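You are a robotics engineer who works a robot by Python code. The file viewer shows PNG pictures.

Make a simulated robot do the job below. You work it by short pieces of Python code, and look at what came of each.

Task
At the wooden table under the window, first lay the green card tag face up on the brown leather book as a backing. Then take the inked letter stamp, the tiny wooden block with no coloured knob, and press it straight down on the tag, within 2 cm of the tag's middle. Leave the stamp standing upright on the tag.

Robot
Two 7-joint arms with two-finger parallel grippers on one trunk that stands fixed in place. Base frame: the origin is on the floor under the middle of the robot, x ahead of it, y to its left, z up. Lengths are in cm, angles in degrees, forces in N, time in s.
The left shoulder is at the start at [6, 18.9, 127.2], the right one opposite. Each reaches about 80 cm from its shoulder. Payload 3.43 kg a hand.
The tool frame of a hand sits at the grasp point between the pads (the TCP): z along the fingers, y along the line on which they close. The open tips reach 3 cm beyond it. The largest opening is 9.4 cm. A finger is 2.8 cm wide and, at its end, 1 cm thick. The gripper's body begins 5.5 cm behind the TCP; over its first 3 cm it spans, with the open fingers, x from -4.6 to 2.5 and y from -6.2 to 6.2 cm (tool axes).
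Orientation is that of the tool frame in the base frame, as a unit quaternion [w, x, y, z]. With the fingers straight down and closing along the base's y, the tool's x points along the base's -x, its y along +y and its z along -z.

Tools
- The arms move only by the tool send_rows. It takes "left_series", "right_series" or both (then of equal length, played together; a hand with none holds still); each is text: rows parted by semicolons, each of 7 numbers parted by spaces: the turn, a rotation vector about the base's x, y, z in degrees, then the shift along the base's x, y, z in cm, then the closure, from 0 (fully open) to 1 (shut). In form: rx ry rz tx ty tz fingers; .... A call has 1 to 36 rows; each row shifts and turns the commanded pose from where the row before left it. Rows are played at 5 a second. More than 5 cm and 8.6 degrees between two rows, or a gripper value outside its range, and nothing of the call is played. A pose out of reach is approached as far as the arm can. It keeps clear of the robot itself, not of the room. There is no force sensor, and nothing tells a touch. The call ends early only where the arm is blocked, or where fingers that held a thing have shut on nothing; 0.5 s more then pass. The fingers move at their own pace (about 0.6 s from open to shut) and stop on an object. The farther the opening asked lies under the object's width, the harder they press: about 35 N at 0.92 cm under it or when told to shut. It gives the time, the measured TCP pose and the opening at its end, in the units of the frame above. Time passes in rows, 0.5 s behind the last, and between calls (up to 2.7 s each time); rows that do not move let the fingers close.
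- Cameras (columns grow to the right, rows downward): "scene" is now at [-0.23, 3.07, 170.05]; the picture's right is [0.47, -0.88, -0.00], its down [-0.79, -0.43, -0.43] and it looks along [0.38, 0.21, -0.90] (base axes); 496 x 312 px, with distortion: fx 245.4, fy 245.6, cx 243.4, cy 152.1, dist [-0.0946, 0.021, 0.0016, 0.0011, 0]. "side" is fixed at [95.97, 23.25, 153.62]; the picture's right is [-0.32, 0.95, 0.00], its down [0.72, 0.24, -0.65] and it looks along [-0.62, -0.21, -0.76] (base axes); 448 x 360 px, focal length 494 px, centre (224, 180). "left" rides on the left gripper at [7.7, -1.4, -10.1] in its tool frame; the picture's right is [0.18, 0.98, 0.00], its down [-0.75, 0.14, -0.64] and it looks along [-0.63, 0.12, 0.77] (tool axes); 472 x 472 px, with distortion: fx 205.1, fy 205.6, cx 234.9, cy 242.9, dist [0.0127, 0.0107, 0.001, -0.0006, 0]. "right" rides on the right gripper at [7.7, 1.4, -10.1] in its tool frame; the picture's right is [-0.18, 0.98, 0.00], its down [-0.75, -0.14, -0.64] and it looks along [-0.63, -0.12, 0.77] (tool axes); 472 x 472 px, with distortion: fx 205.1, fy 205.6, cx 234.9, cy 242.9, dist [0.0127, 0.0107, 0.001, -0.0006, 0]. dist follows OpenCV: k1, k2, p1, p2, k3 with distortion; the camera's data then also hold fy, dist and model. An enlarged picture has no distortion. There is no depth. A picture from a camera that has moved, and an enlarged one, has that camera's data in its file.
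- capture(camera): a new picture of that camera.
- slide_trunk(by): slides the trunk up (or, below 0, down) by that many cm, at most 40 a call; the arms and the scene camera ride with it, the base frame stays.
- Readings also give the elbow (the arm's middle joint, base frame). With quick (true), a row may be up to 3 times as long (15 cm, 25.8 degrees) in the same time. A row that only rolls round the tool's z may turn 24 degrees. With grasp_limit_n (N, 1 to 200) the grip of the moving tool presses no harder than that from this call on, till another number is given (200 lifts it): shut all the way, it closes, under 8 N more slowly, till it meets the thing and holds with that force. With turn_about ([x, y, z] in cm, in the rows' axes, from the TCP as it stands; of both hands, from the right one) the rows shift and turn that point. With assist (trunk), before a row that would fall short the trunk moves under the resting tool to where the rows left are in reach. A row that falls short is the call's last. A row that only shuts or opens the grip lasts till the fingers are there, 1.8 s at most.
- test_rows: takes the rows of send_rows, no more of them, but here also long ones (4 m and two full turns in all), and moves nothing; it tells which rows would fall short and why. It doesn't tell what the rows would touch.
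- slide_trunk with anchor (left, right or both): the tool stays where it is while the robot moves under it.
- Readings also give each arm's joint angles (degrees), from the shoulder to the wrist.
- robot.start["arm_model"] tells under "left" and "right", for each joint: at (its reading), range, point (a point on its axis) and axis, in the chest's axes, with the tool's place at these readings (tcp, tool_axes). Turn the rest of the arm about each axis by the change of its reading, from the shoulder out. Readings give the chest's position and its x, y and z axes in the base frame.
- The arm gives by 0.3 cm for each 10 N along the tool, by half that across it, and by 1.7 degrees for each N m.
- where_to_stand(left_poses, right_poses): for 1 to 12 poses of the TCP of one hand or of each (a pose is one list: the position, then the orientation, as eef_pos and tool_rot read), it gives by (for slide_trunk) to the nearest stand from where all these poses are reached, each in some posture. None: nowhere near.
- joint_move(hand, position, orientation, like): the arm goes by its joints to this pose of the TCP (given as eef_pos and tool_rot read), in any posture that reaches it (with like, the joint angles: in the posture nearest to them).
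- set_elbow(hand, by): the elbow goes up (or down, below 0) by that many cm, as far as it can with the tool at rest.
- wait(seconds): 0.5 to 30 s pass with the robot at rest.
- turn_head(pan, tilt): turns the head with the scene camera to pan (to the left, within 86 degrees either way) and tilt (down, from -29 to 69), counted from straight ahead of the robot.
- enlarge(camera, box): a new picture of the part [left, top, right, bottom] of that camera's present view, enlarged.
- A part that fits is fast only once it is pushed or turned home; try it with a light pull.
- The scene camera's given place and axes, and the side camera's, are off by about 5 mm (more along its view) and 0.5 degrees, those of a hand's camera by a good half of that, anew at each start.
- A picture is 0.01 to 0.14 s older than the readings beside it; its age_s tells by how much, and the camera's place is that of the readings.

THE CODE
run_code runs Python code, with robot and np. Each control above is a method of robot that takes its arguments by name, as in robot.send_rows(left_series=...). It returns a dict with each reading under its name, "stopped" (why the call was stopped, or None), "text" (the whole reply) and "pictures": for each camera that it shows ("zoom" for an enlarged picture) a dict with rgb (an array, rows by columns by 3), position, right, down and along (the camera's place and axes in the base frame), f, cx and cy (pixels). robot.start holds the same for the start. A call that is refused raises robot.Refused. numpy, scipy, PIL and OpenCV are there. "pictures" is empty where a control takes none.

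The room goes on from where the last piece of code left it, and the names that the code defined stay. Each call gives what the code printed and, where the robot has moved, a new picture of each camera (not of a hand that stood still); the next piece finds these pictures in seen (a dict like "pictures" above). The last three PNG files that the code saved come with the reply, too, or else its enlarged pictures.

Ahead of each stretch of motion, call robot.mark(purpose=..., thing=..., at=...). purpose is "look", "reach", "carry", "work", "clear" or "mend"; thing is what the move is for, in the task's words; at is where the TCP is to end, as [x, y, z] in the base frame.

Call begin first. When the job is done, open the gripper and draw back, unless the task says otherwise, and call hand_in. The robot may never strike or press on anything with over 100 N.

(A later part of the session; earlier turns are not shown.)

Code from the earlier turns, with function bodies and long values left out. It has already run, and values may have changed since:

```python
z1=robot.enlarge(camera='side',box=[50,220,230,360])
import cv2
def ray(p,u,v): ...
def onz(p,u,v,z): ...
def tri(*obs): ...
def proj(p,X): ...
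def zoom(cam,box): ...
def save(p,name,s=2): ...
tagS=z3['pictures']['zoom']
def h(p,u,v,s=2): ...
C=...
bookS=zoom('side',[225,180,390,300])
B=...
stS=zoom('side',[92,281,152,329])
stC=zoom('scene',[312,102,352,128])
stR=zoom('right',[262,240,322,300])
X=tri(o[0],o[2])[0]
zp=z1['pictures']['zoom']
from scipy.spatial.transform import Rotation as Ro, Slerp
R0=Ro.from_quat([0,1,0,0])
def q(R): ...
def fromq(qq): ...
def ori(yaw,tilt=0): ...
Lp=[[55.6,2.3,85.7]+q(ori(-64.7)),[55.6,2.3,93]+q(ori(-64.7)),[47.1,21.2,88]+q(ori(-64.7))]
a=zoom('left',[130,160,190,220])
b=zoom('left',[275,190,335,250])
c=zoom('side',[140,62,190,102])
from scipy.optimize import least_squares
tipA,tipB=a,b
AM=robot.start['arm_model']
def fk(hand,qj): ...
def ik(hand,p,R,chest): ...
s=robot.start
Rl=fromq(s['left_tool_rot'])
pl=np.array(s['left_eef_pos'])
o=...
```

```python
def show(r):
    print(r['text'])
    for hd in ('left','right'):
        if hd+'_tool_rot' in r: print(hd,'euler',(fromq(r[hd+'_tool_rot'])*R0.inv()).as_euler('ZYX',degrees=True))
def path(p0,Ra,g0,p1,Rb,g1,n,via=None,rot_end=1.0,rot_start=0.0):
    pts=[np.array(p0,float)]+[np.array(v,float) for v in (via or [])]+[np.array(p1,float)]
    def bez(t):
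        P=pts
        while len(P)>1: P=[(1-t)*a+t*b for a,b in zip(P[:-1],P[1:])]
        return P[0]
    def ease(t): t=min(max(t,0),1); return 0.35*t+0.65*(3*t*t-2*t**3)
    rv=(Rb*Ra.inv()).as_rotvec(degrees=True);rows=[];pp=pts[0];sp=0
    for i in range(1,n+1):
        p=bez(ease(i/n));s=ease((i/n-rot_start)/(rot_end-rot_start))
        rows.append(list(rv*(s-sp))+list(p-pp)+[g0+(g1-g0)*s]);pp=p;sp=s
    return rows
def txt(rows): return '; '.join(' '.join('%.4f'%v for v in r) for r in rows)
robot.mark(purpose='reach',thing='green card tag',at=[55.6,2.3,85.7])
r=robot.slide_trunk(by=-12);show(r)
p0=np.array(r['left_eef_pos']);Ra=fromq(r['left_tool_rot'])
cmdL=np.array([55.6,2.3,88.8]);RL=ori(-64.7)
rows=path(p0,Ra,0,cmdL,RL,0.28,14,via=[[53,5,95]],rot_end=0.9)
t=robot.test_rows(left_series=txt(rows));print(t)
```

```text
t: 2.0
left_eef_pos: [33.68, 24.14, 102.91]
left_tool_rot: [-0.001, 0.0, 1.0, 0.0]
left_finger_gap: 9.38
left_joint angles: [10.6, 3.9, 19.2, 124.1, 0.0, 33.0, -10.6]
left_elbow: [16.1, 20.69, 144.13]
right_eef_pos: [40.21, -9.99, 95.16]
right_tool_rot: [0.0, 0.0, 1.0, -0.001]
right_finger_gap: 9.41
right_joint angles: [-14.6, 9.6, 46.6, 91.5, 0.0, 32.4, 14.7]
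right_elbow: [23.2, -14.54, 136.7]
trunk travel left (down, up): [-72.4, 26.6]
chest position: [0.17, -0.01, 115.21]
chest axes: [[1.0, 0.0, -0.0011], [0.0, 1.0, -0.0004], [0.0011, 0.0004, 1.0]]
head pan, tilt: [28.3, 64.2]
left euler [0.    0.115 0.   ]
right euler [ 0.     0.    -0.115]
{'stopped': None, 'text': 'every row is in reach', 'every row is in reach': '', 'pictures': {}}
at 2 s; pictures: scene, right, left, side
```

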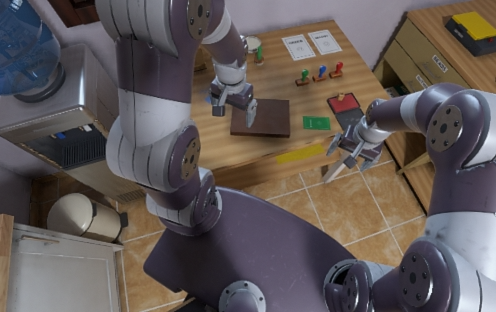

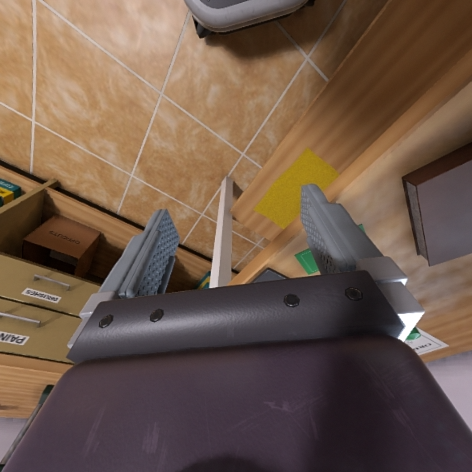

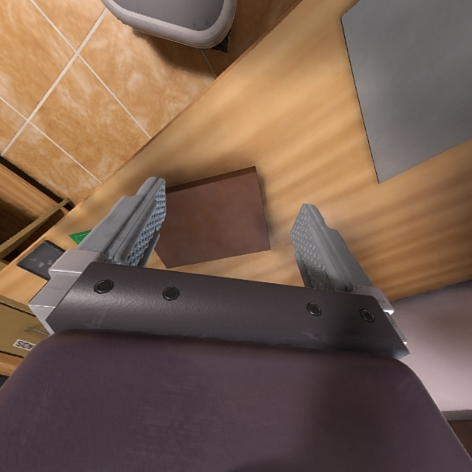

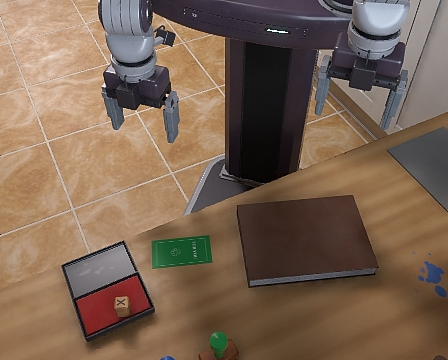

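```python
print(np.abs(np.array(rows)[:,2]).max(),np.linalg.norm(np.array(rows)[:,3:6],axis=1).max())
r=robot.send_rows(left_series=txt(rows));show(r)
L1=zoom('left',[140,90,350,300]);S1=zoom('side',[140,205,240,285]);C1=zoom('scene',[290,100,345,135])
save(L1,'a.png');save(S1,'b.png');save(C1,'c.png');r1=r
```

```text
6.788210052577609 3.7880982637902965
t: 5.7
left_eef_pos: [55.54, 2.24, 88.88]
left_tool_rot: [0.0, 0.535, 0.845, 0.0]
left_finger_gap: 6.8
left_joint angles: [-18.7, 60.3, 8.9, 63.9, 0.1, 46.8, -46.2]
left_elbow: [34.23, 9.12, 125.75]
right_eef_pos: [40.12, -10.01, 95.24]
right_tool_rot: [0.0, 0.0, 1.0, 0.0]
right_finger_gap: 9.41
right_joint angles: [-14.7, 9.4, 46.7, 91.7, 0.0, 32.2, 14.7]
right_elbow: [23.24, -14.08, 136.85]
left joints allow a turn about the tool's z of: [120.0, -210.0]
trunk travel left (down, up): [-72.4, 26.6]
chest position: [0.34, -0.06, 115.24]
chest axes: [[1.0, 0.0, -0.0021], [0.0, 1.0, 0.0003], [0.0021, -0.0003, 1.0]]
head pan, tilt: [28.3, 64.2]
left euler [-64.679   0.      0.   ]
right euler [0. 0. 0.]
at 6 s; pictures: scene, left, side, a.png, b.png, c.png
```

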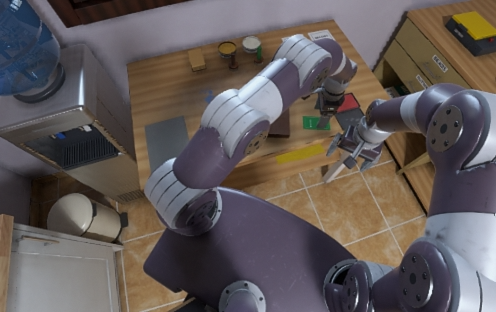

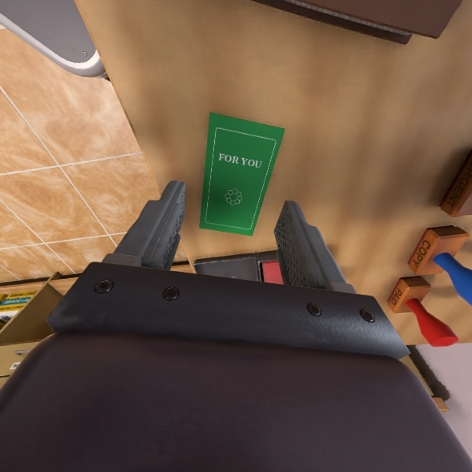

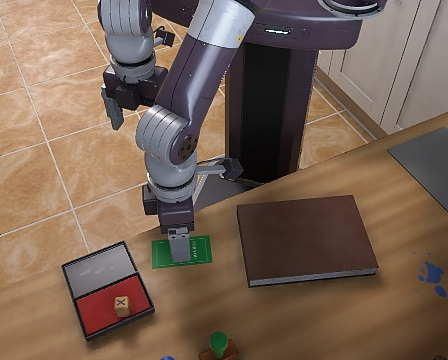

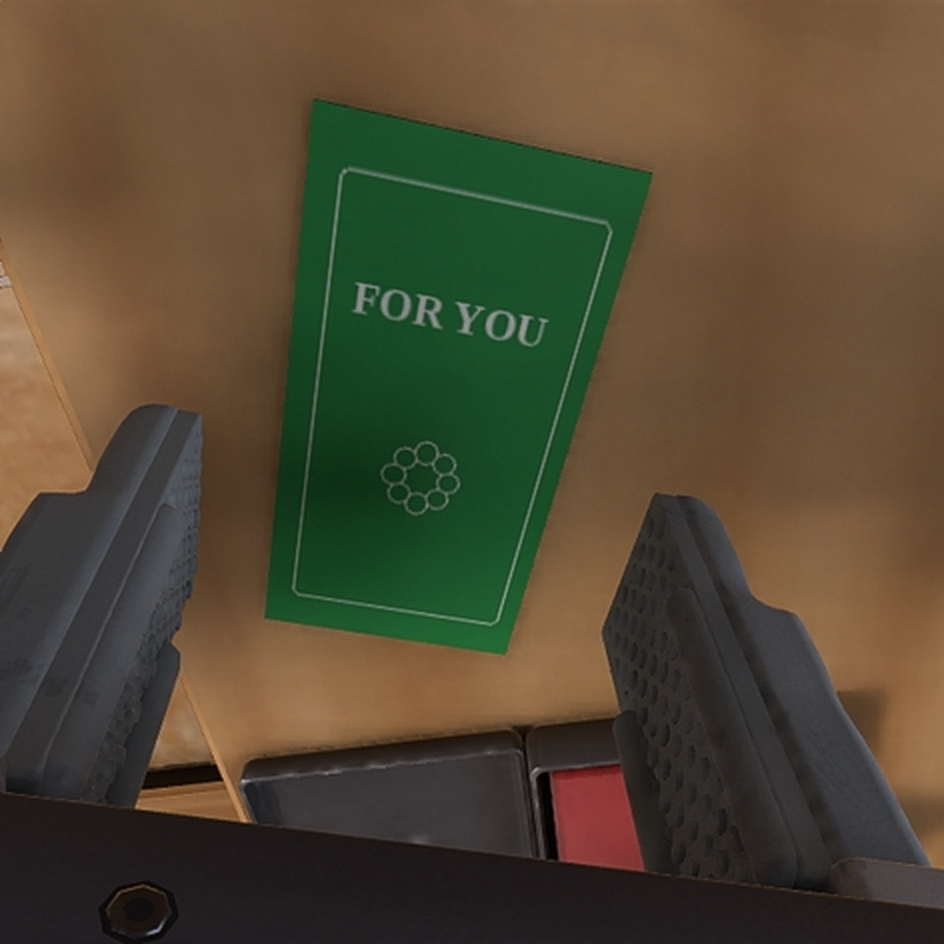

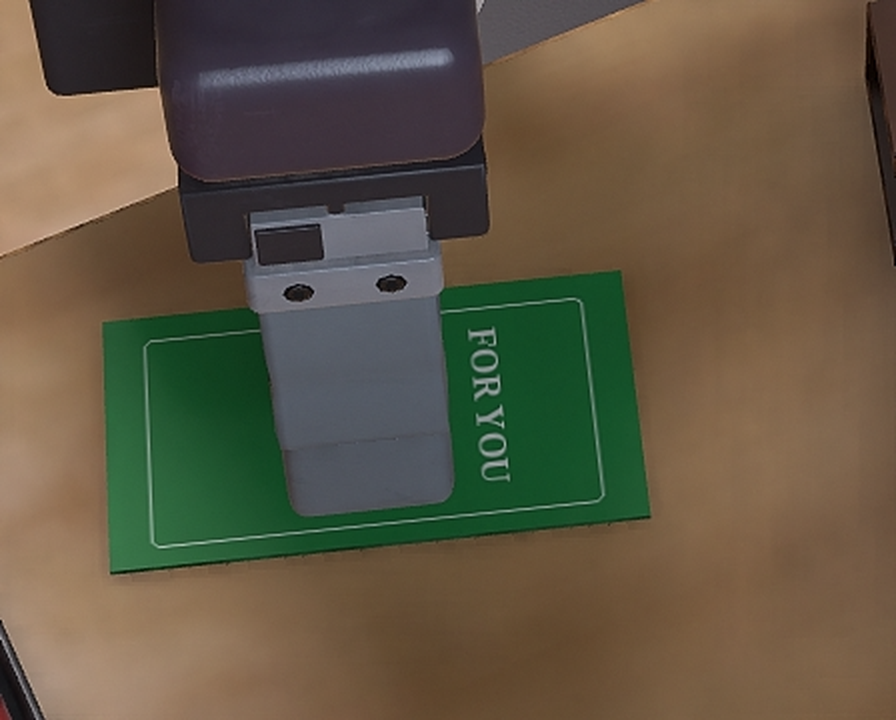

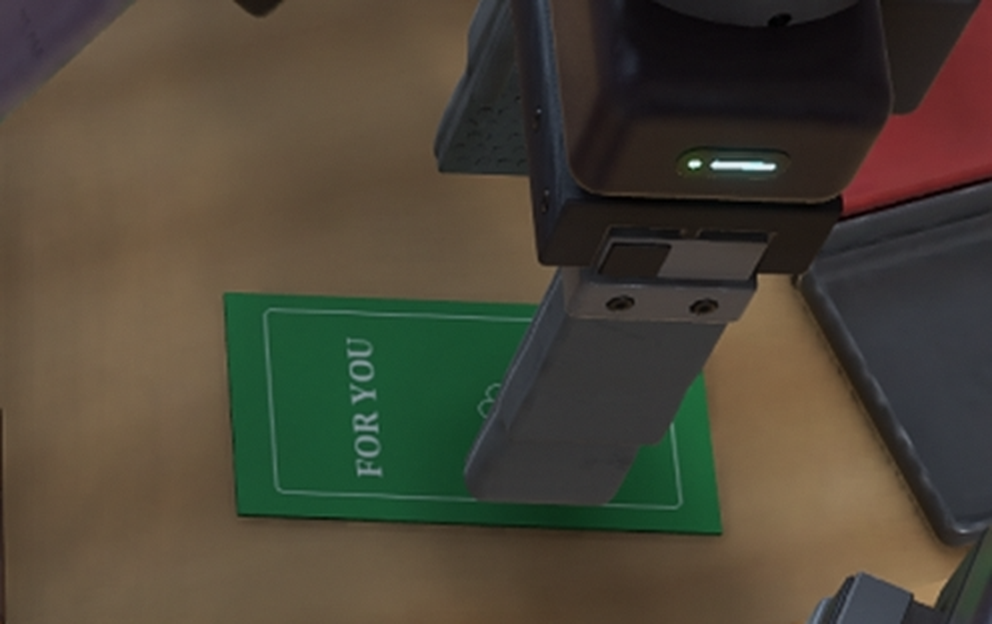

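```python
uvL={'nt':(314,100),'ft':(652,174),'fp':(506,655),'np':(264,618)}
P={}
for k in uvL:
    X,e=tri(h(L1,*uvL[k]),C[k][0]);print(k,X,e, tri(h(L1,*uvL[k]),C[k][2]) if len(C[k])>2 else '')
for z in (82.7,82.8,82.9,83.0):
    P={k:onz(*h(L1,*uvL[k]),z) for k in uvL}
    d=(P['nt']+P['ft']-P['np']-P['fp'])/2;w=(P['ft']+P['fp']-P['nt']-P['np'])/2
    Ps={k:onz(*C[k][0],z) for k in uvL};ds=(Ps['nt']+Ps['ft']-Ps['np']-Ps['fp'])/2;ws=(Ps['ft']+Ps['fp']-Ps['nt']-Ps['np'])/2
    print(z,sum(P.values())/4,np.linalg.norm(d),np.linalg.norm(w),np.degrees(np.arctan2(d[1],d[0])),np.degrees(np.arctan2(w[1],w[0])),'side',np.linalg.norm(ds),np.linalg.norm(ws))
zt=r1['left_eef_pos'][2]-3
T=[onz(*h(L1,*uv),zt) for uv in ((201,413),(655,493),(602,634))];print(T,(T[0]+T[1])/2,np.linalg.norm(T[1]-T[0]),np.degrees(np.arctan2(*(T[1]-T[0])[1::-1])))
e=zoom('left',[225,105,265,145]);save(e,'a.png');print(e['f'],e['position'])
e2=zoom('side',[185,250,225,280]);save(e2,'b.png');print(e2['f'])
```

```text
nt [50.796  5.658 82.518] [0.15, 0.15] (array([50.932,  5.715, 82.863]), [0.21, 0.21])
ft [55.701  7.966 82.452] [0.13, 0.13] 
fp [59.976 -1.045 82.375] [0.14, 0.14] (array([60.117, -0.905, 82.602]), [0.25, 0.25])
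np [54.983 -3.444 82.279] [0.13, 0.13] (array([55.138, -3.186, 82.673]), [0.25, 0.25])
82.7 [55.269  2.561 82.7  ] 9.750501510603447 5.360229972473794 115.2676213760465 25.119084496889705 side 9.914112315753812 5.470404456061691
82.8 [55.242  2.598 82.8  ] 9.69075579056299 5.327385426073838 115.26762137604653 25.11908449688969 side 9.900133025968485 5.462690969801025
82.9 [55.215  2.635 82.9  ] 9.631010070522523 5.2945408796738676 115.26762137604653 25.11908449688972 side 9.886153736183154 5.454977483540368
83.0 [55.188  2.672 83.   ] 9.571264350482062 5.261696333273918 115.26762137604653 25.11908449688967 side 9.872174446397826 5.447263997279702
[array([51.51 ,  2.003, 85.88 ]), array([57.911,  5.01 , 85.88 ]), array([59.132,  2.474, 85.88 ])] [54.711  3.507 85.88 ] 7.07238332395242 25.16843297286468
2430.4 [50.87  8.62 99.02]
5538.9
at 6 s; pictures: a.png, b.png
```

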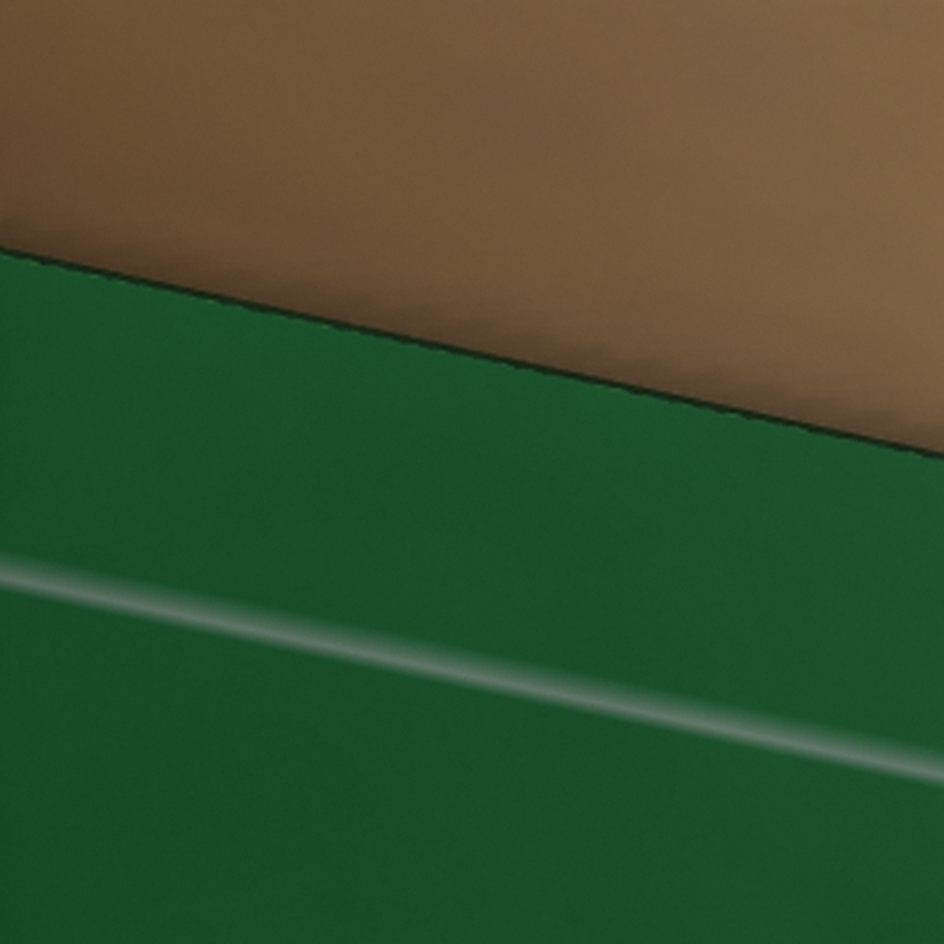

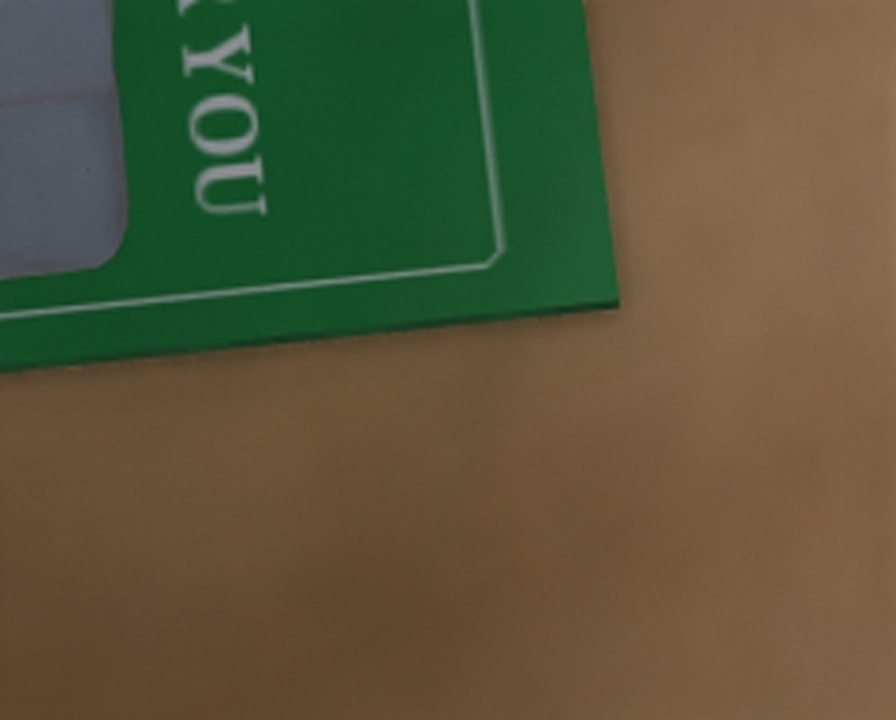

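```python
obs=[]
def add(cam,name,p,u,v,w=1): obs.append((cam,name,)+h(p,u,v)+(w,))
for k,o in C.items():
    for cam,oo in zip(('side','scene','right'),o): obs.append((cam,'t'+k)+oo+(1,))
for k in ('nr','nl','fl','fr'):
    for cam,oo in zip(('side','scene','left'),B[k]): obs.append((cam,'b'+k)+oo+(1,))
for cam,oo in zip(('side','scene','right'),[h(stS,433,320),h(stC,489,247),h(stR,523,570)]): obs.append((cam,'stamp')+oo+(1,))
for k in uvL: add('left','t'+k,L1,*uvL[k])
add('scene','tft',C1,224,293);add('scene','tnt',C1,238,514);add('scene','tnp',C1,722,533)
add('scene','tipf',C1,439,171);add('left','tipf',L1,655,493)
def adj(p,x):
    M=np.array([p['right'],p['down'],p['along']]).T;M2=M@Ro.from_rotvec(np.radians(x[3:6])).as_matrix()
    d=dict(p);d['position']=np.array(p['position'])+M@x[:3];d['right'],d['down'],d['along']=M2.T;return d
cams=['side','scene','left','right']
def bundle(extra=None):
    names=sorted({o[1] for o in obs});X0=np.concatenate([tri(*[o[2:5] for o in obs if o[1]==n])[0] for n in names])
    def f(x):
        cx={c:x[6*i:6*i+6] for i,c in enumerate(cams)};X={n:x[24+3*i:27+3*i] for i,n in enumerate(names)};res=[]
        for c,n,p,u,v,w in obs:
            o,d=ray(adj(p,cx[c]),u,v);e=X[n]-o;res+=list((e-d*(e@d))/(0.02 if c=='side' else 0.05)*w)
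        for c in cams: res+=list(cx[c]/(np.array([.4,.4,.7,.4,.4,.4])*(1 if c in('side','scene') else .6)))
        for grp in (['tnt','tnp','tfp','tft'],['bnr','bnl','bfl','bfr']):
            zz=np.array([X[n][2] for n in grp]);res+=list((zz-zz.mean())/.01)
        if extra: res+=extra(X,cx)
        return np.array(res)
    s=least_squares(f,np.r_[np.zeros(24),X0]);sd=np.sqrt(np.diag(np.linalg.inv(s.jac.T@s.jac)))
    cx={c:s.x[6*i:6*i+6] for i,c in enumerate(cams)};X={n:s.x[24+3*i:27+3*i] for i,n in enumerate(names)}
    print('cost',s.cost,cx)
    for i,n in enumerate(names): print(n,X[n],sd[24+3*i:27+3*i])
    return X,cx
X,cx=bundle()
print(np.linalg.norm(X['tnt']-X['tnp']),np.linalg.norm(X['tnt']-X['tft']))
tipf=np.array(r1['left_eef_pos'])+fromq(r1['left_tool_rot']).apply([1.37,3.4,3]);print(tipf)
X,cx=bundle(lambda X,cx:list((X['tipf']-tipf)/.07))
print(np.linalg.norm(X['tnt']-X['tnp']),np.linalg.norm(X['tnt']-X['tft']),sum(X['t'+k] for k in uvL)/4)
```

```text
cost 7.091069151949514 {'side': array([-0.053,  0.268, -0.246, -0.026,  0.147, -0.068]), 'scene': array([ 0.377, -0.532, -0.132, -0.056, -0.167,  0.257]), 'left': array([ 0.145,  0.096,  0.08 ,  0.015,  0.118, -0.027]), 'right': array([-0.069, -0.206, -0.143,  0.154, -0.018, -0.099])}
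bfl [49.737 34.095 84.676] [0.14  0.149 0.257]
bfr [58.483 15.12  84.678] [0.131 0.115 0.257]
bnl [36.141 27.825 84.676] [0.116 0.127 0.258]
bnr [44.979  8.844 84.673] [0.1   0.096 0.257]
stamp [69.154 -1.457 86.806] [0.158 0.128 0.244]
tfp [60.215 -0.918 82.288] [0.134 0.114 0.251]
tft [55.949  8.097 82.286] [0.125 0.107 0.251]
tipf [57.989  5.086 86.127] [0.2   0.121 0.323]
tnp [55.239 -3.265 82.287] [0.122 0.11  0.251]
tnt [50.979  5.753 82.287] [0.112 0.101 0.252]
9.97358040538276 5.494915098931967
[58.027  4.933 85.88 ]
cost 7.890669451884033 {'side': array([-0.124,  0.301, -0.113, -0.049,  0.149,  0.   ]), 'scene': array([ 0.434, -0.452, -0.001, -0.052, -0.159,  0.338]), 'left': array([0.092, 0.089, 0.219, 0.11 , 0.068, 0.019]), 'right': array([-0.127, -0.261, -0.057,  0.203, -0.076, -0.092])}
bfl [49.768 34.008 84.539] [0.117 0.107 0.173]
bfr [58.484 15.028 84.541] [0.102 0.074 0.173]
bnl [36.174 27.755 84.539] [0.099 0.097 0.174]
bnr [44.981  8.768 84.537] [0.081 0.064 0.173]
stamp [69.129 -1.563 86.665] [0.12  0.085 0.159]
tfp [60.195 -1.015 82.146] [0.101 0.074 0.163]
tft [55.942  8.006 82.144] [0.096 0.066 0.163]
tipf [58.038  4.967 85.892] [0.063 0.06  0.067]
tnp [55.217 -3.357 82.145] [0.092 0.072 0.163]
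tnt [50.968  5.667 82.144] [0.087 0.063 0.163]
9.974483566480343 5.4957069198137996 [55.58   2.325 82.145]
at 6 s; pictures: none, as the robot has not moved
```

```python
tgt=np.array([55.62,2.35,84.85])
robot.mark(purpose='reach',thing='green card tag',at=[55.6,2.3,85.0])
rows=path(cmdL,RL,0.28,tgt,RL,0.33,6);cmdL=tgt
r=robot.send_rows(left_series=txt(rows));show(r);r2=r
L2=zoom('left',[130,55,360,285]);S2=zoom('side',[145,225,225,289]);C2=zoom('scene',[295,108,340,138])
save(L2,'a.png');save(S2,'b.png');save(C2,'c.png')
```

```text
t: 7.5
left_eef_pos: [55.25, 2.34, 84.98]
left_tool_rot: [0.0, 0.535, 0.845, 0.0]
left_finger_gap: 6.18
left_joint angles: [-18.7, 65.1, 9.8, 61.2, 0.0, 43.8, -46.0]
left_elbow: [35.14, 9.17, 122.49]
right_eef_pos: [40.11, -10.01, 95.23]
right_tool_rot: [0.0, 0.0, 1.0, 0.0]
right_finger_gap: 9.41
right_joint angles: [-14.7, 9.5, 46.7, 91.6, 0.0, 32.2, 14.7]
right_elbow: [23.01, -14.66, 136.9]
left joints allow a turn about the tool's z of: [120.0, -220.0]
trunk travel left (down, up): [-72.4, 26.6]
chest position: [0.3, -0.06, 115.24]
chest axes: [[1.0, 0.0, -0.0017], [0.0, 1.0, 0.0003], [0.0017, -0.0003, 1.0]]
head pan, tilt: [28.3, 64.2]
left euler [-64.679   0.      0.   ]
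right euler [0. 0. 0.]
at 8 s; pictures: scene, left, side, a.png, b.png, c.png
```

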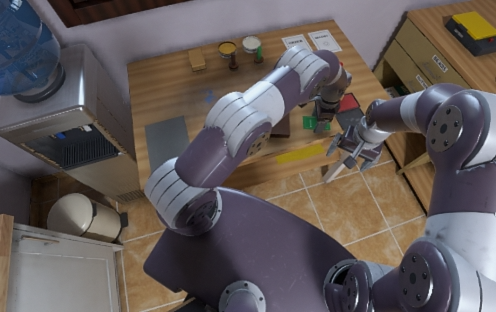

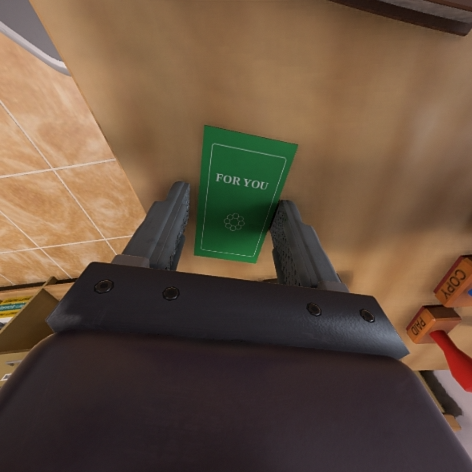

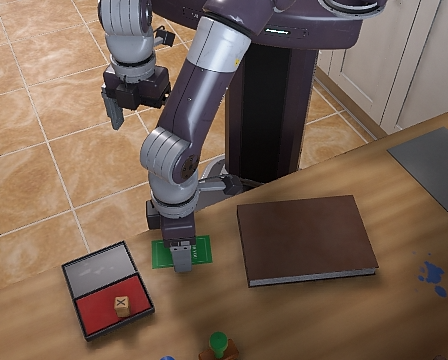

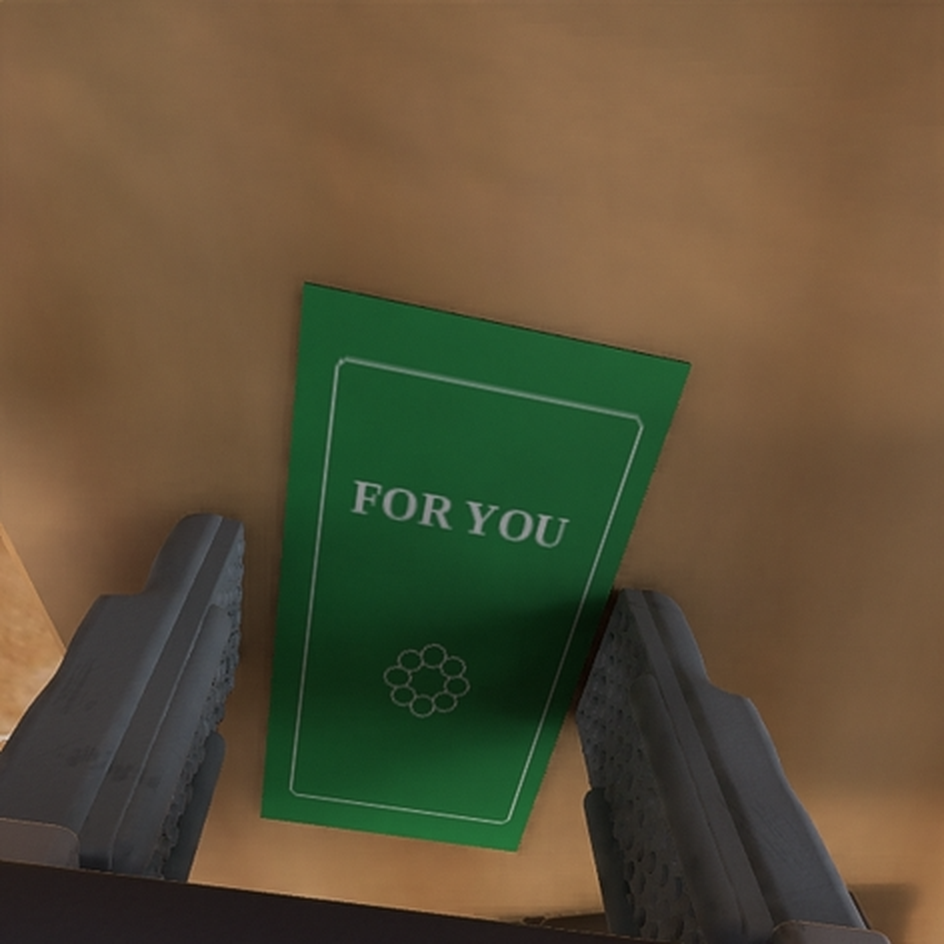

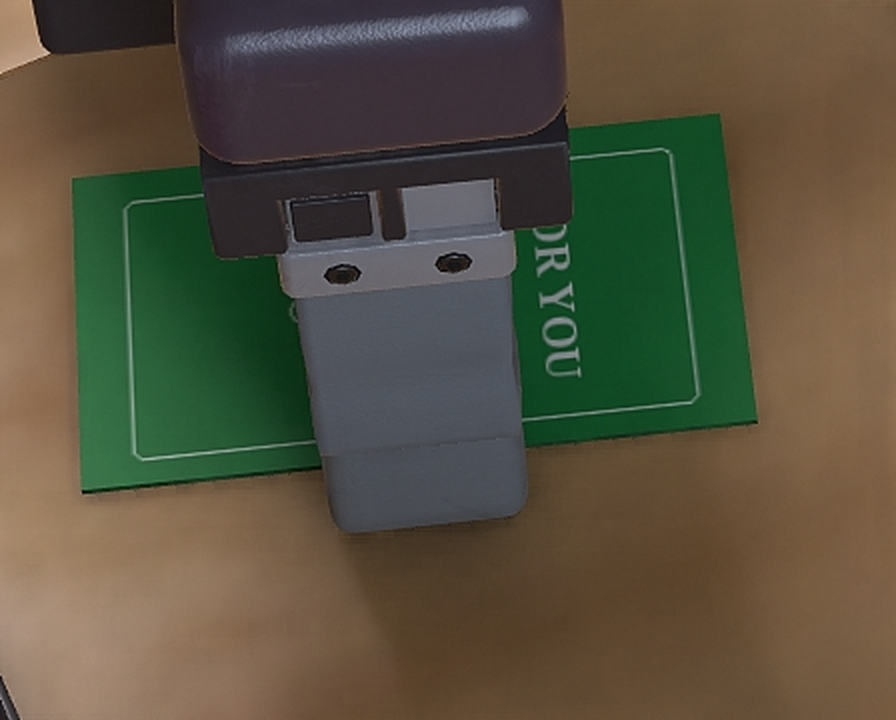

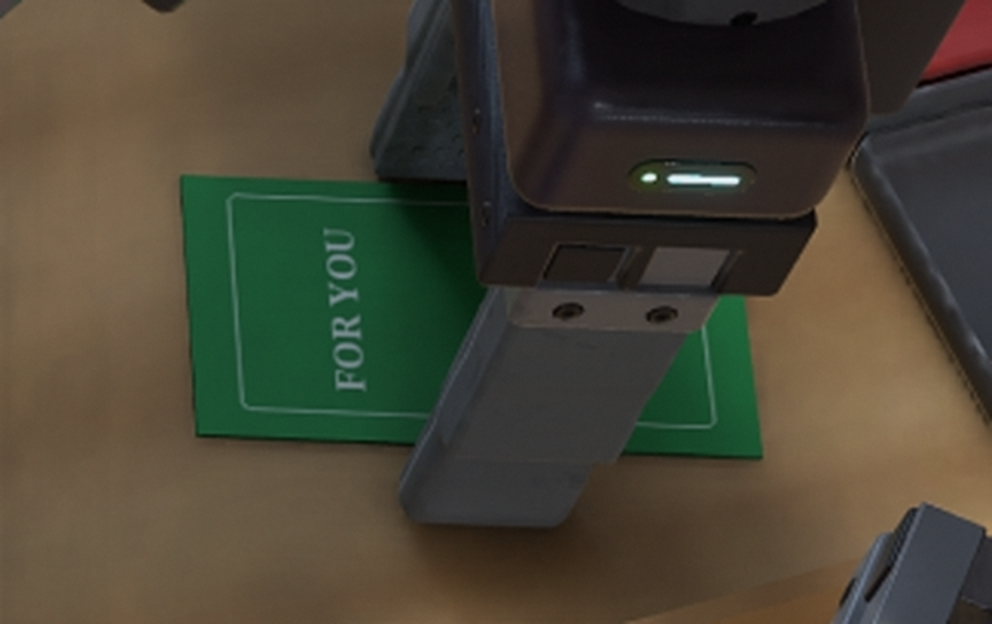

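```python
def green_quad(p,guess,s=2):
    im=np.asarray(p['rgb']).astype(float);g=(im[...,1]-im[...,0])/(im.sum(2)+10)
    from scipy.ndimage import map_coordinates as mc
    G=[np.array(h(p,*uv,s)[1:]) for uv in guess];c=sum(G)/4;lines=[]
    for i in range(4):
        a,b=G[i],G[(i+1)%4];d=(b-a)/np.linalg.norm(b-a);n=np.array([-d[1],d[0]]);n*=np.sign(n@(a-c));pts=[]
        for t in np.r_[np.linspace(.04,.3,15),np.linspace(.8,.96,15)]:
            ss=np.linspace(-4,4,81);P=(a+t*(b-a))[None]+ss[:,None]*n;v=mc(g,[P[:,1],P[:,0]],order=1)
            th=(v[:10].mean()+v[-10:].mean())/2;pts.append(P[np.argmax(v<th)])
        vx,vy,x0,y0=cv2.fitLine(np.float32(pts),cv2.DIST_HUBER,0,.01,.01).ravel();lines.append(np.cross([x0,y0,1],[x0+vx*100,y0+vy*100,1]))
    out=[]
    for i in range(4): x=np.cross(lines[i-1],lines[i]);out.append(x[:2]/x[2])
    return out
def tagfit(p,Q,L=9.975,W=5.495):
    def f(x):
        R=Ro.from_euler('ZYX',x[3:],degrees=True)
        P=[x[:3]+R.apply(v) for v in ([-W/2,L/2,0],[W/2,L/2,0],[W/2,-L/2,0],[-W/2,-L/2,0])]
        return np.concatenate([proj(p,a)-b for a,b in zip(P,Q)])
    c=np.mean([onz(p,*u,83) for u in Q],0)
    s=least_squares(f,np.r_[c,25,0,0]);return s.x,np.abs(s.fun).max()
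Q1=green_quad(L1,[uvL[k] for k in ('nt','ft','fp','np')]);Q2=green_quad(L2,[(304,284),(691,364),(518,851),(260,817)])
for p,Q in ((L1,Q1),(L2,Q2)):
    pa=adj(p,cx['left']);print(tagfit(pa,Q),pa['position'])
    for z in (82.15,):
        P=[onz(pa,*u,z) for u in Q];print(np.mean(P,0),[np.linalg.norm(P[i]-P[i-1]) for i in range(4)])
def saveb(p,name,g=1.8):
    d=dict(p);d['rgb']=255*(np.asarray(p['rgb'])/255.)**(1/g);save(d,name)
ta=zoom('left',[160,170,220,230]);tb=zoom('left',[250,185,310,245]);tc=zoom('side',[165,255,205,285])
saveb(ta,'a.png');saveb(tb,'b.png');saveb(tc,'c.png',1.2)
```

```text
(array([55.557,  2.342, 82.152, 25.237, -0.208, -0.163]), np.float64(0.27757327778533636)) [51.067  8.505 98.909]
[55.562  2.339 82.15 ] [np.float64(9.984523926725293), np.float64(5.494829983987131), np.float64(9.998950611170082), np.float64(5.4785877086990045)]
(array([55.452,  2.196, 82.187, 25.184, -0.185, -0.182]), np.float64(0.2593901555487719)) [50.857  8.385 95.07 ]
[55.47   2.173 82.15 ] [np.float64(10.016005739873151), np.float64(5.507180565308766), np.float64(10.032967513220807), np.float64(5.498982200633379)]
at 8 s; pictures: a.png, b.png, c.png
```

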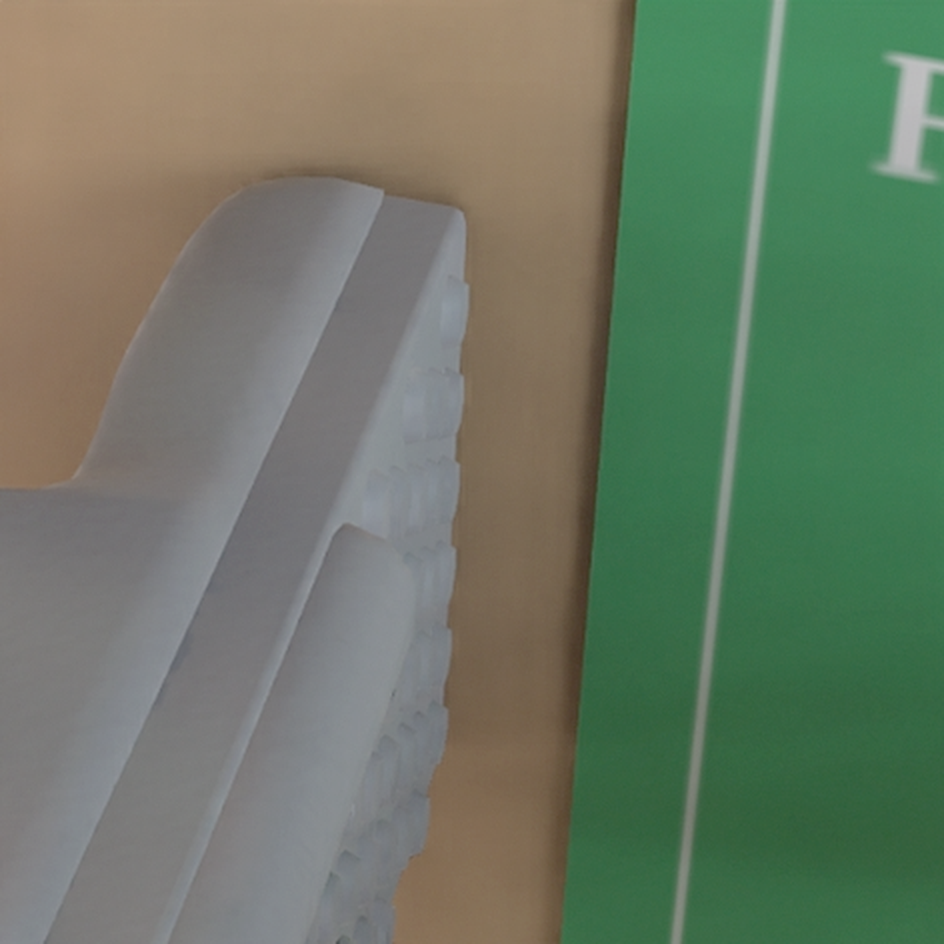

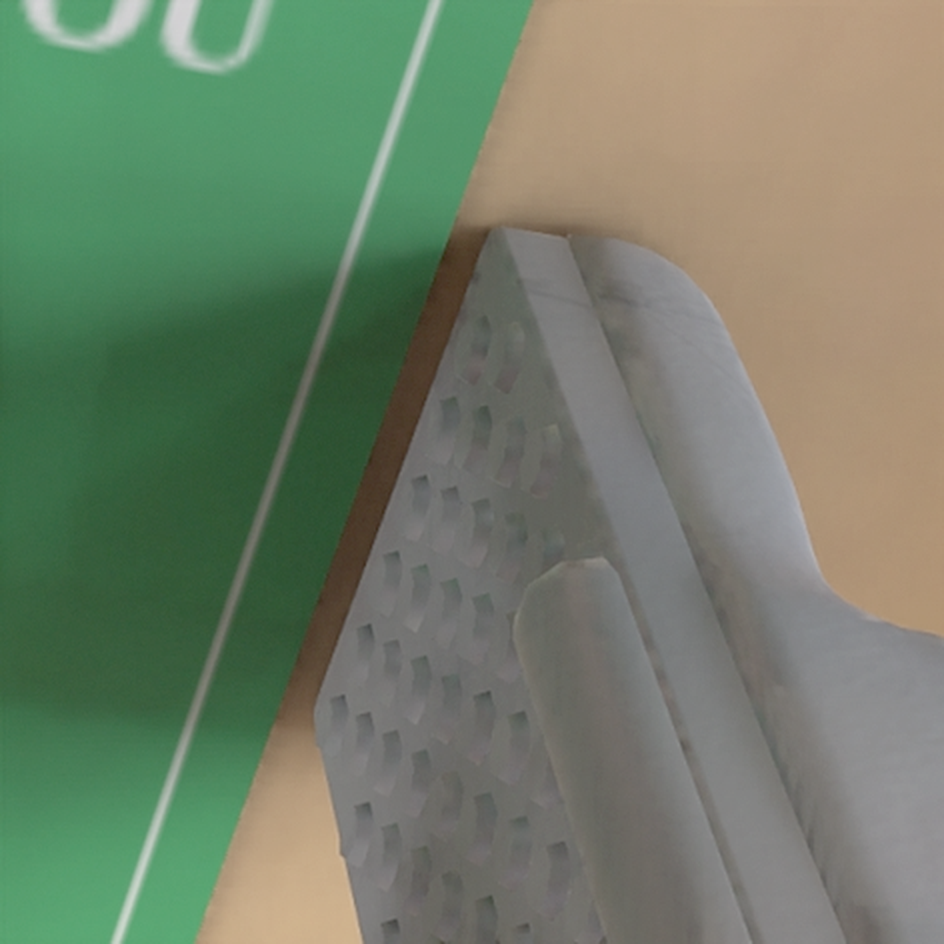

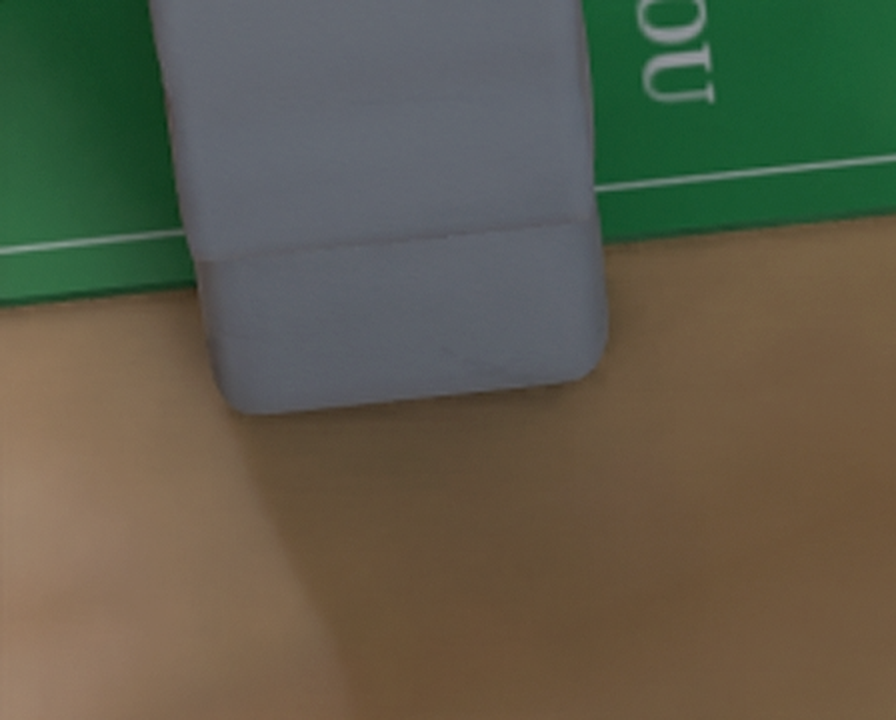

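```python
tgt=cmdL+[0.18,0.08,-0.15]
rows=path(cmdL,RL,0.33,tgt,RL,0.33,1);cmdL=tgt
r=robot.send_rows(left_series=txt(rows));show(r);r3=r
L3=zoom('left',[130,55,360,285])
def green_guess(p,s=2):
    im=np.asarray(p['rgb']).astype(float);g=(im[...,1]-im[...,0])/(im.sum(2)+10)
    cs,_=cv2.findContours((g>0.1).astype(np.uint8),cv2.RETR_EXTERNAL,cv2.CHAIN_APPROX_NONE)
    c=cv2.convexHull(max(cs,key=cv2.contourArea))[:,0]
    return [c[np.argmax(c@d)]*s+.5 for d in ((-1,-1),(1,-1),(1,1),(-1,1))]
Q3=green_quad(L3,green_guess(L3));pa=adj(L3,cx['left']);f3=tagfit(pa,Q3);print(f3,pa['position']-f3[0][:3])
save(L3,'a.png')
```

```text
t: 8.1
left_eef_pos: [55.56, 2.31, 84.99]
left_tool_rot: [0.0, 0.536, 0.844, 0.0]
left_finger_gap: 6.16
left_joint angles: [-18.5, 65.6, 9.5, 60.5, 0.0, 44.3, -46.3]
left_elbow: [34.98, 9.07, 122.46]
right_eef_pos: [40.07, -10.04, 95.25]
right_tool_rot: [0.0, 0.0, 1.0, 0.0]
right_finger_gap: 9.41
right_joint angles: [-14.7, 9.5, 46.7, 91.6, 0.0, 32.2, 14.7]
right_elbow: [23.17, -14.39, 136.75]
left joints allow a turn about the tool's z of: [120.0, -220.0]
trunk travel left (down, up): [-72.4, 26.6]
chest position: [0.08, 0.01, 115.22]
chest axes: [[1.0, -0.0001, -0.0011], [0.0001, 1.0, 0.0005], [0.0011, -0.0005, 1.0]]
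head pan, tilt: [28.3, 64.2]
left euler [-64.837   0.      0.   ]
right euler [0. 0. 0.]
(array([55.561,  2.373, 82.235, 25.28 , -0.046, -0.176]), np.float64(0.299240731475777)) [-4.415  6.262 12.904]
at 8 s; pictures: scene, side, a.png
```

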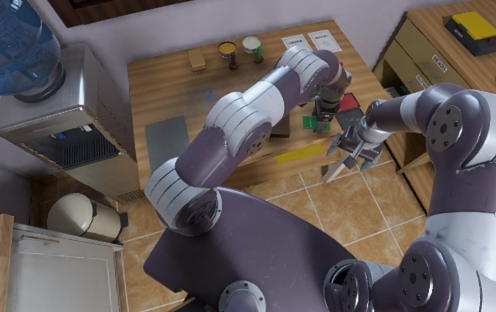

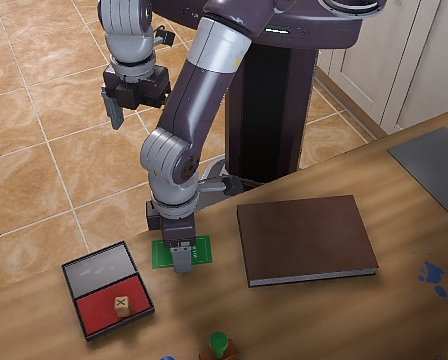

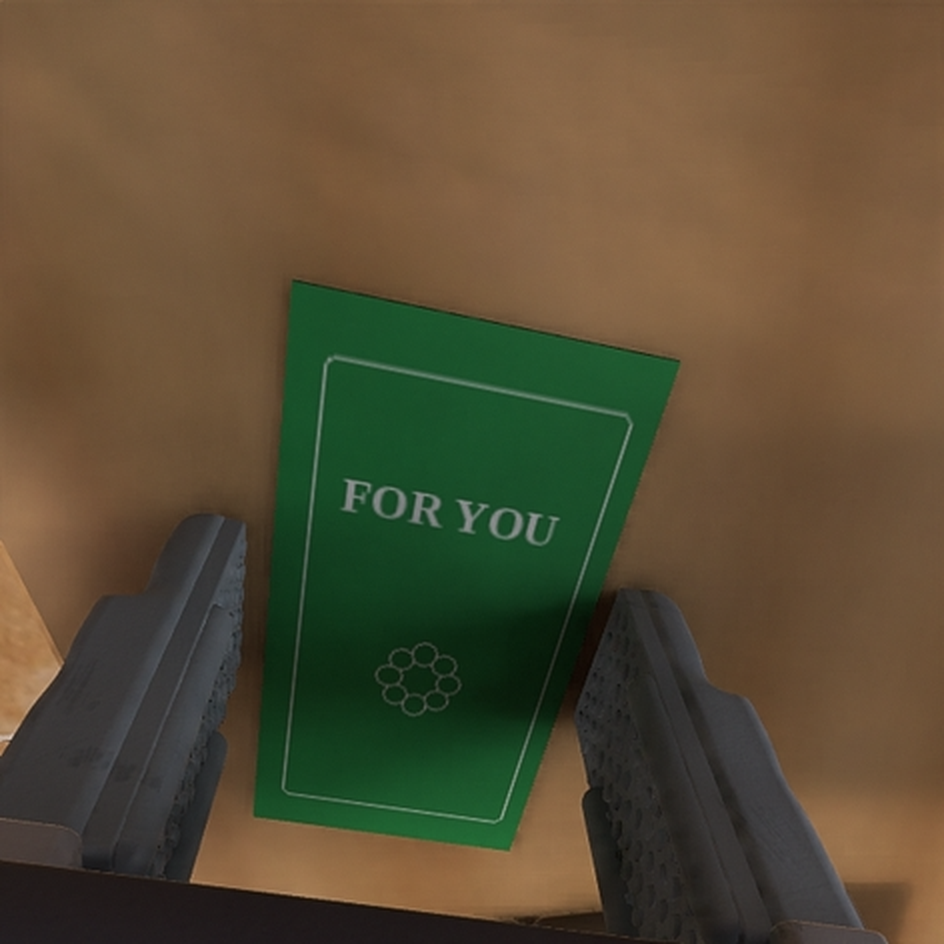

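```python
r=robot.send_rows(left_series='0 0 0 0 0 0 0.55; 0 0 0 0 0 0 0.55',grasp_limit_n=12);show(r)
L4=zoom('left',[130,55,360,285]);Q4=green_quad(L4,green_guess(L4));pa=adj(L4,cx['left']);f4=tagfit(pa,Q4);print(f4,pa['position']-f4[0][:3])
saveb(L4,'a.png',1.4)
```

```text
t: 9.2
left_eef_pos: [55.64, 2.22, 85.0]
left_tool_rot: [0.0, 0.535, 0.845, 0.0]
left_finger_gap: 5.48
left_joint angles: [-18.5, 65.7, 9.4, 60.4, 0.0, 44.3, -46.2]
left_elbow: [34.98, 9.07, 122.46]
right_eef_pos: [40.09, -10.01, 95.25]
right_tool_rot: [0.0, 0.0, 1.0, 0.0]
right_finger_gap: 9.41
right_joint angles: [-14.7, 9.5, 46.7, 91.6, 0.0, 32.2, 14.7]
right_elbow: [23.17, -14.39, 136.75]
left joints allow a turn about the tool's z of: [120.0, -220.0]
trunk travel left (down, up): [-72.4, 26.6]
chest position: [0.12, 0.04, 115.22]
chest axes: [[1.0, 0.0, -0.0014], [0.0, 1.0, 0.0003], [0.0014, -0.0003, 1.0]]
head pan, tilt: [28.3, 64.2]
left euler [-64.679   0.      0.   ]
right euler [0. 0. 0.]
(array([55.496,  2.294, 82.204, 25.227, -0.068, -0.181]), np.float64(0.22353918938605943)) [-4.359  6.271 12.875]
at 9 s; pictures: scene, left, side, a.png
```

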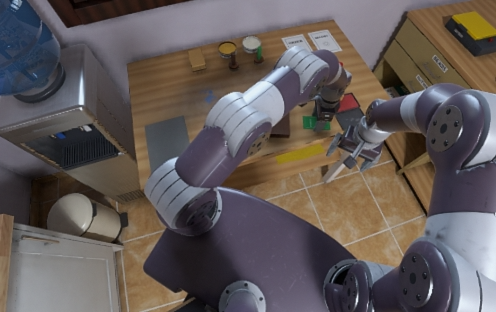

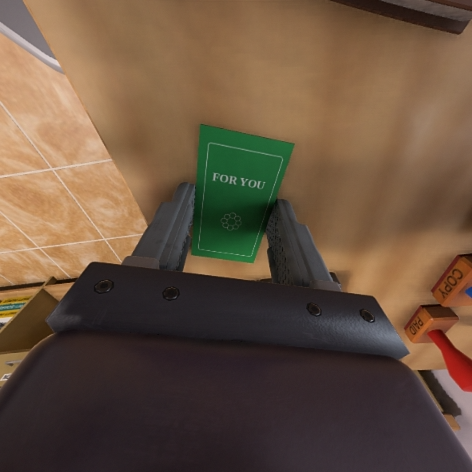

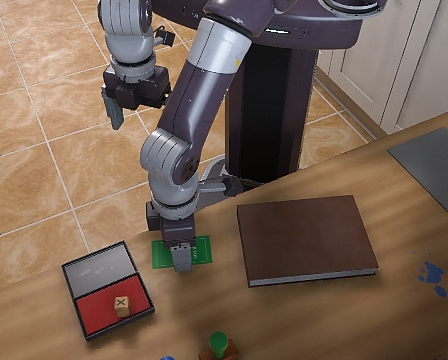

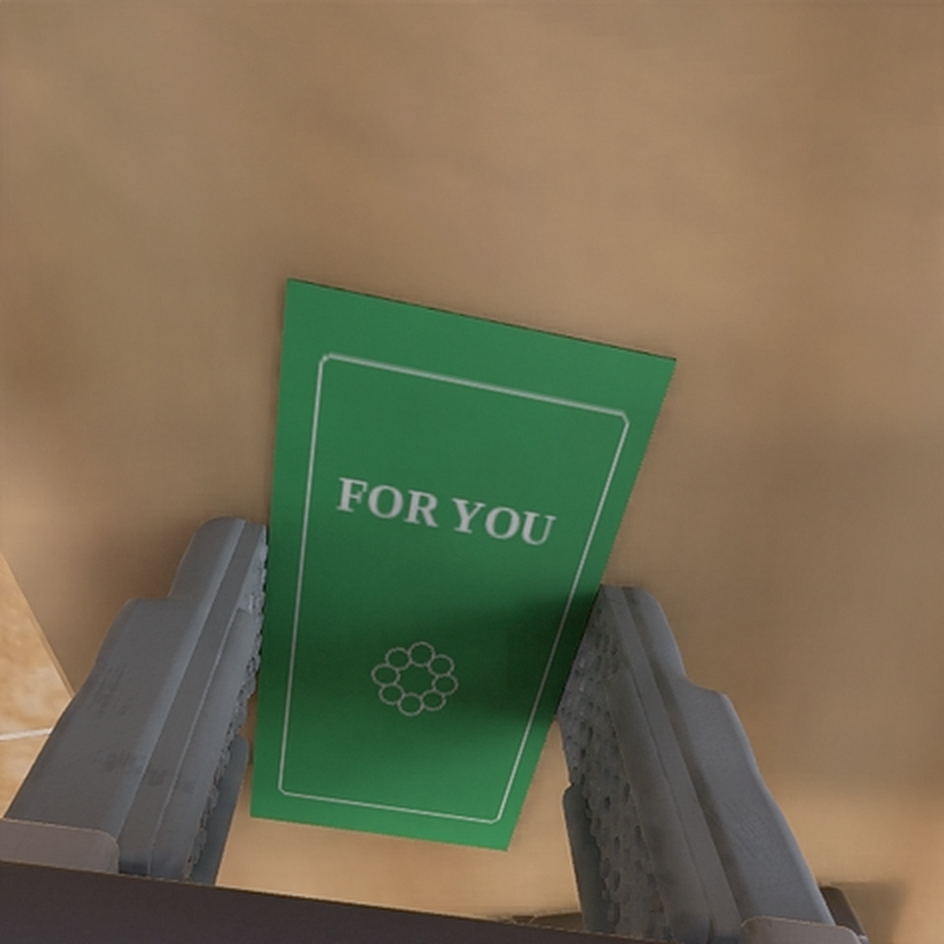

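```python
bc=sum(X['b'+k] for k in ('nr','nl','fl','fr'))/4;print(bc)
robot.mark(purpose='carry',thing='green card tag',at=[47.35,21.4,87.55])
tgt=np.array([55.5,2.8,89.3])
rows=path(cmdL,RL,0.55,tgt,RL,0.55,6,via=[cmdL+[0,0,2.3]]);cmdL=tgt
r=robot.send_rows(left_series=txt(rows));show(r)
def tagcheck():
    L=zoom('left',[130,55,360,285]);Q=green_quad(L,green_guess(L));pa=adj(L,cx['left']);f=tagfit(pa,Q);print(f,pa['position']-f[0][:3]);return L,f[0]
L5,f5=tagcheck()
```

```text
[47.352 21.39  84.539]
t: 10.8
left_eef_pos: [55.22, 2.72, 89.45]
left_tool_rot: [0.0, 0.536, 0.844, 0.0]
left_finger_gap: 5.48
left_joint angles: [-18.1, 58.7, 9.7, 65.0, 0.0, 46.5, -46.6]
left_elbow: [34.08, 9.36, 126.24]
right_eef_pos: [40.12, -10.01, 95.24]
right_tool_rot: [0.0, 0.0, 1.0, 0.0]
right_finger_gap: 9.41
right_joint angles: [-14.7, 9.4, 46.7, 91.7, 0.0, 32.2, 14.7]
right_elbow: [23.1, -14.58, 137.07]
left joints allow a turn about the tool's z of: [120.0, -220.0]
trunk travel left (down, up): [-72.4, 26.6]
chest position: [0.24, -0.0, 115.32]
chest axes: [[1.0, 0.0, -0.002], [0.0, 1.0, 0.0003], [0.002, -0.0003, 1.0]]
head pan, tilt: [28.3, 64.2]
left euler [-64.837   0.      0.   ]
right euler [0. 0. 0.]
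(array([55.237,  2.74 , 86.517, 25.372, -0.343, -0.149]), np.float64(0.588021640013892)) [-4.36   6.255 12.872]
at 11 s; pictures: scene, left, side, 051_zoom.png
```

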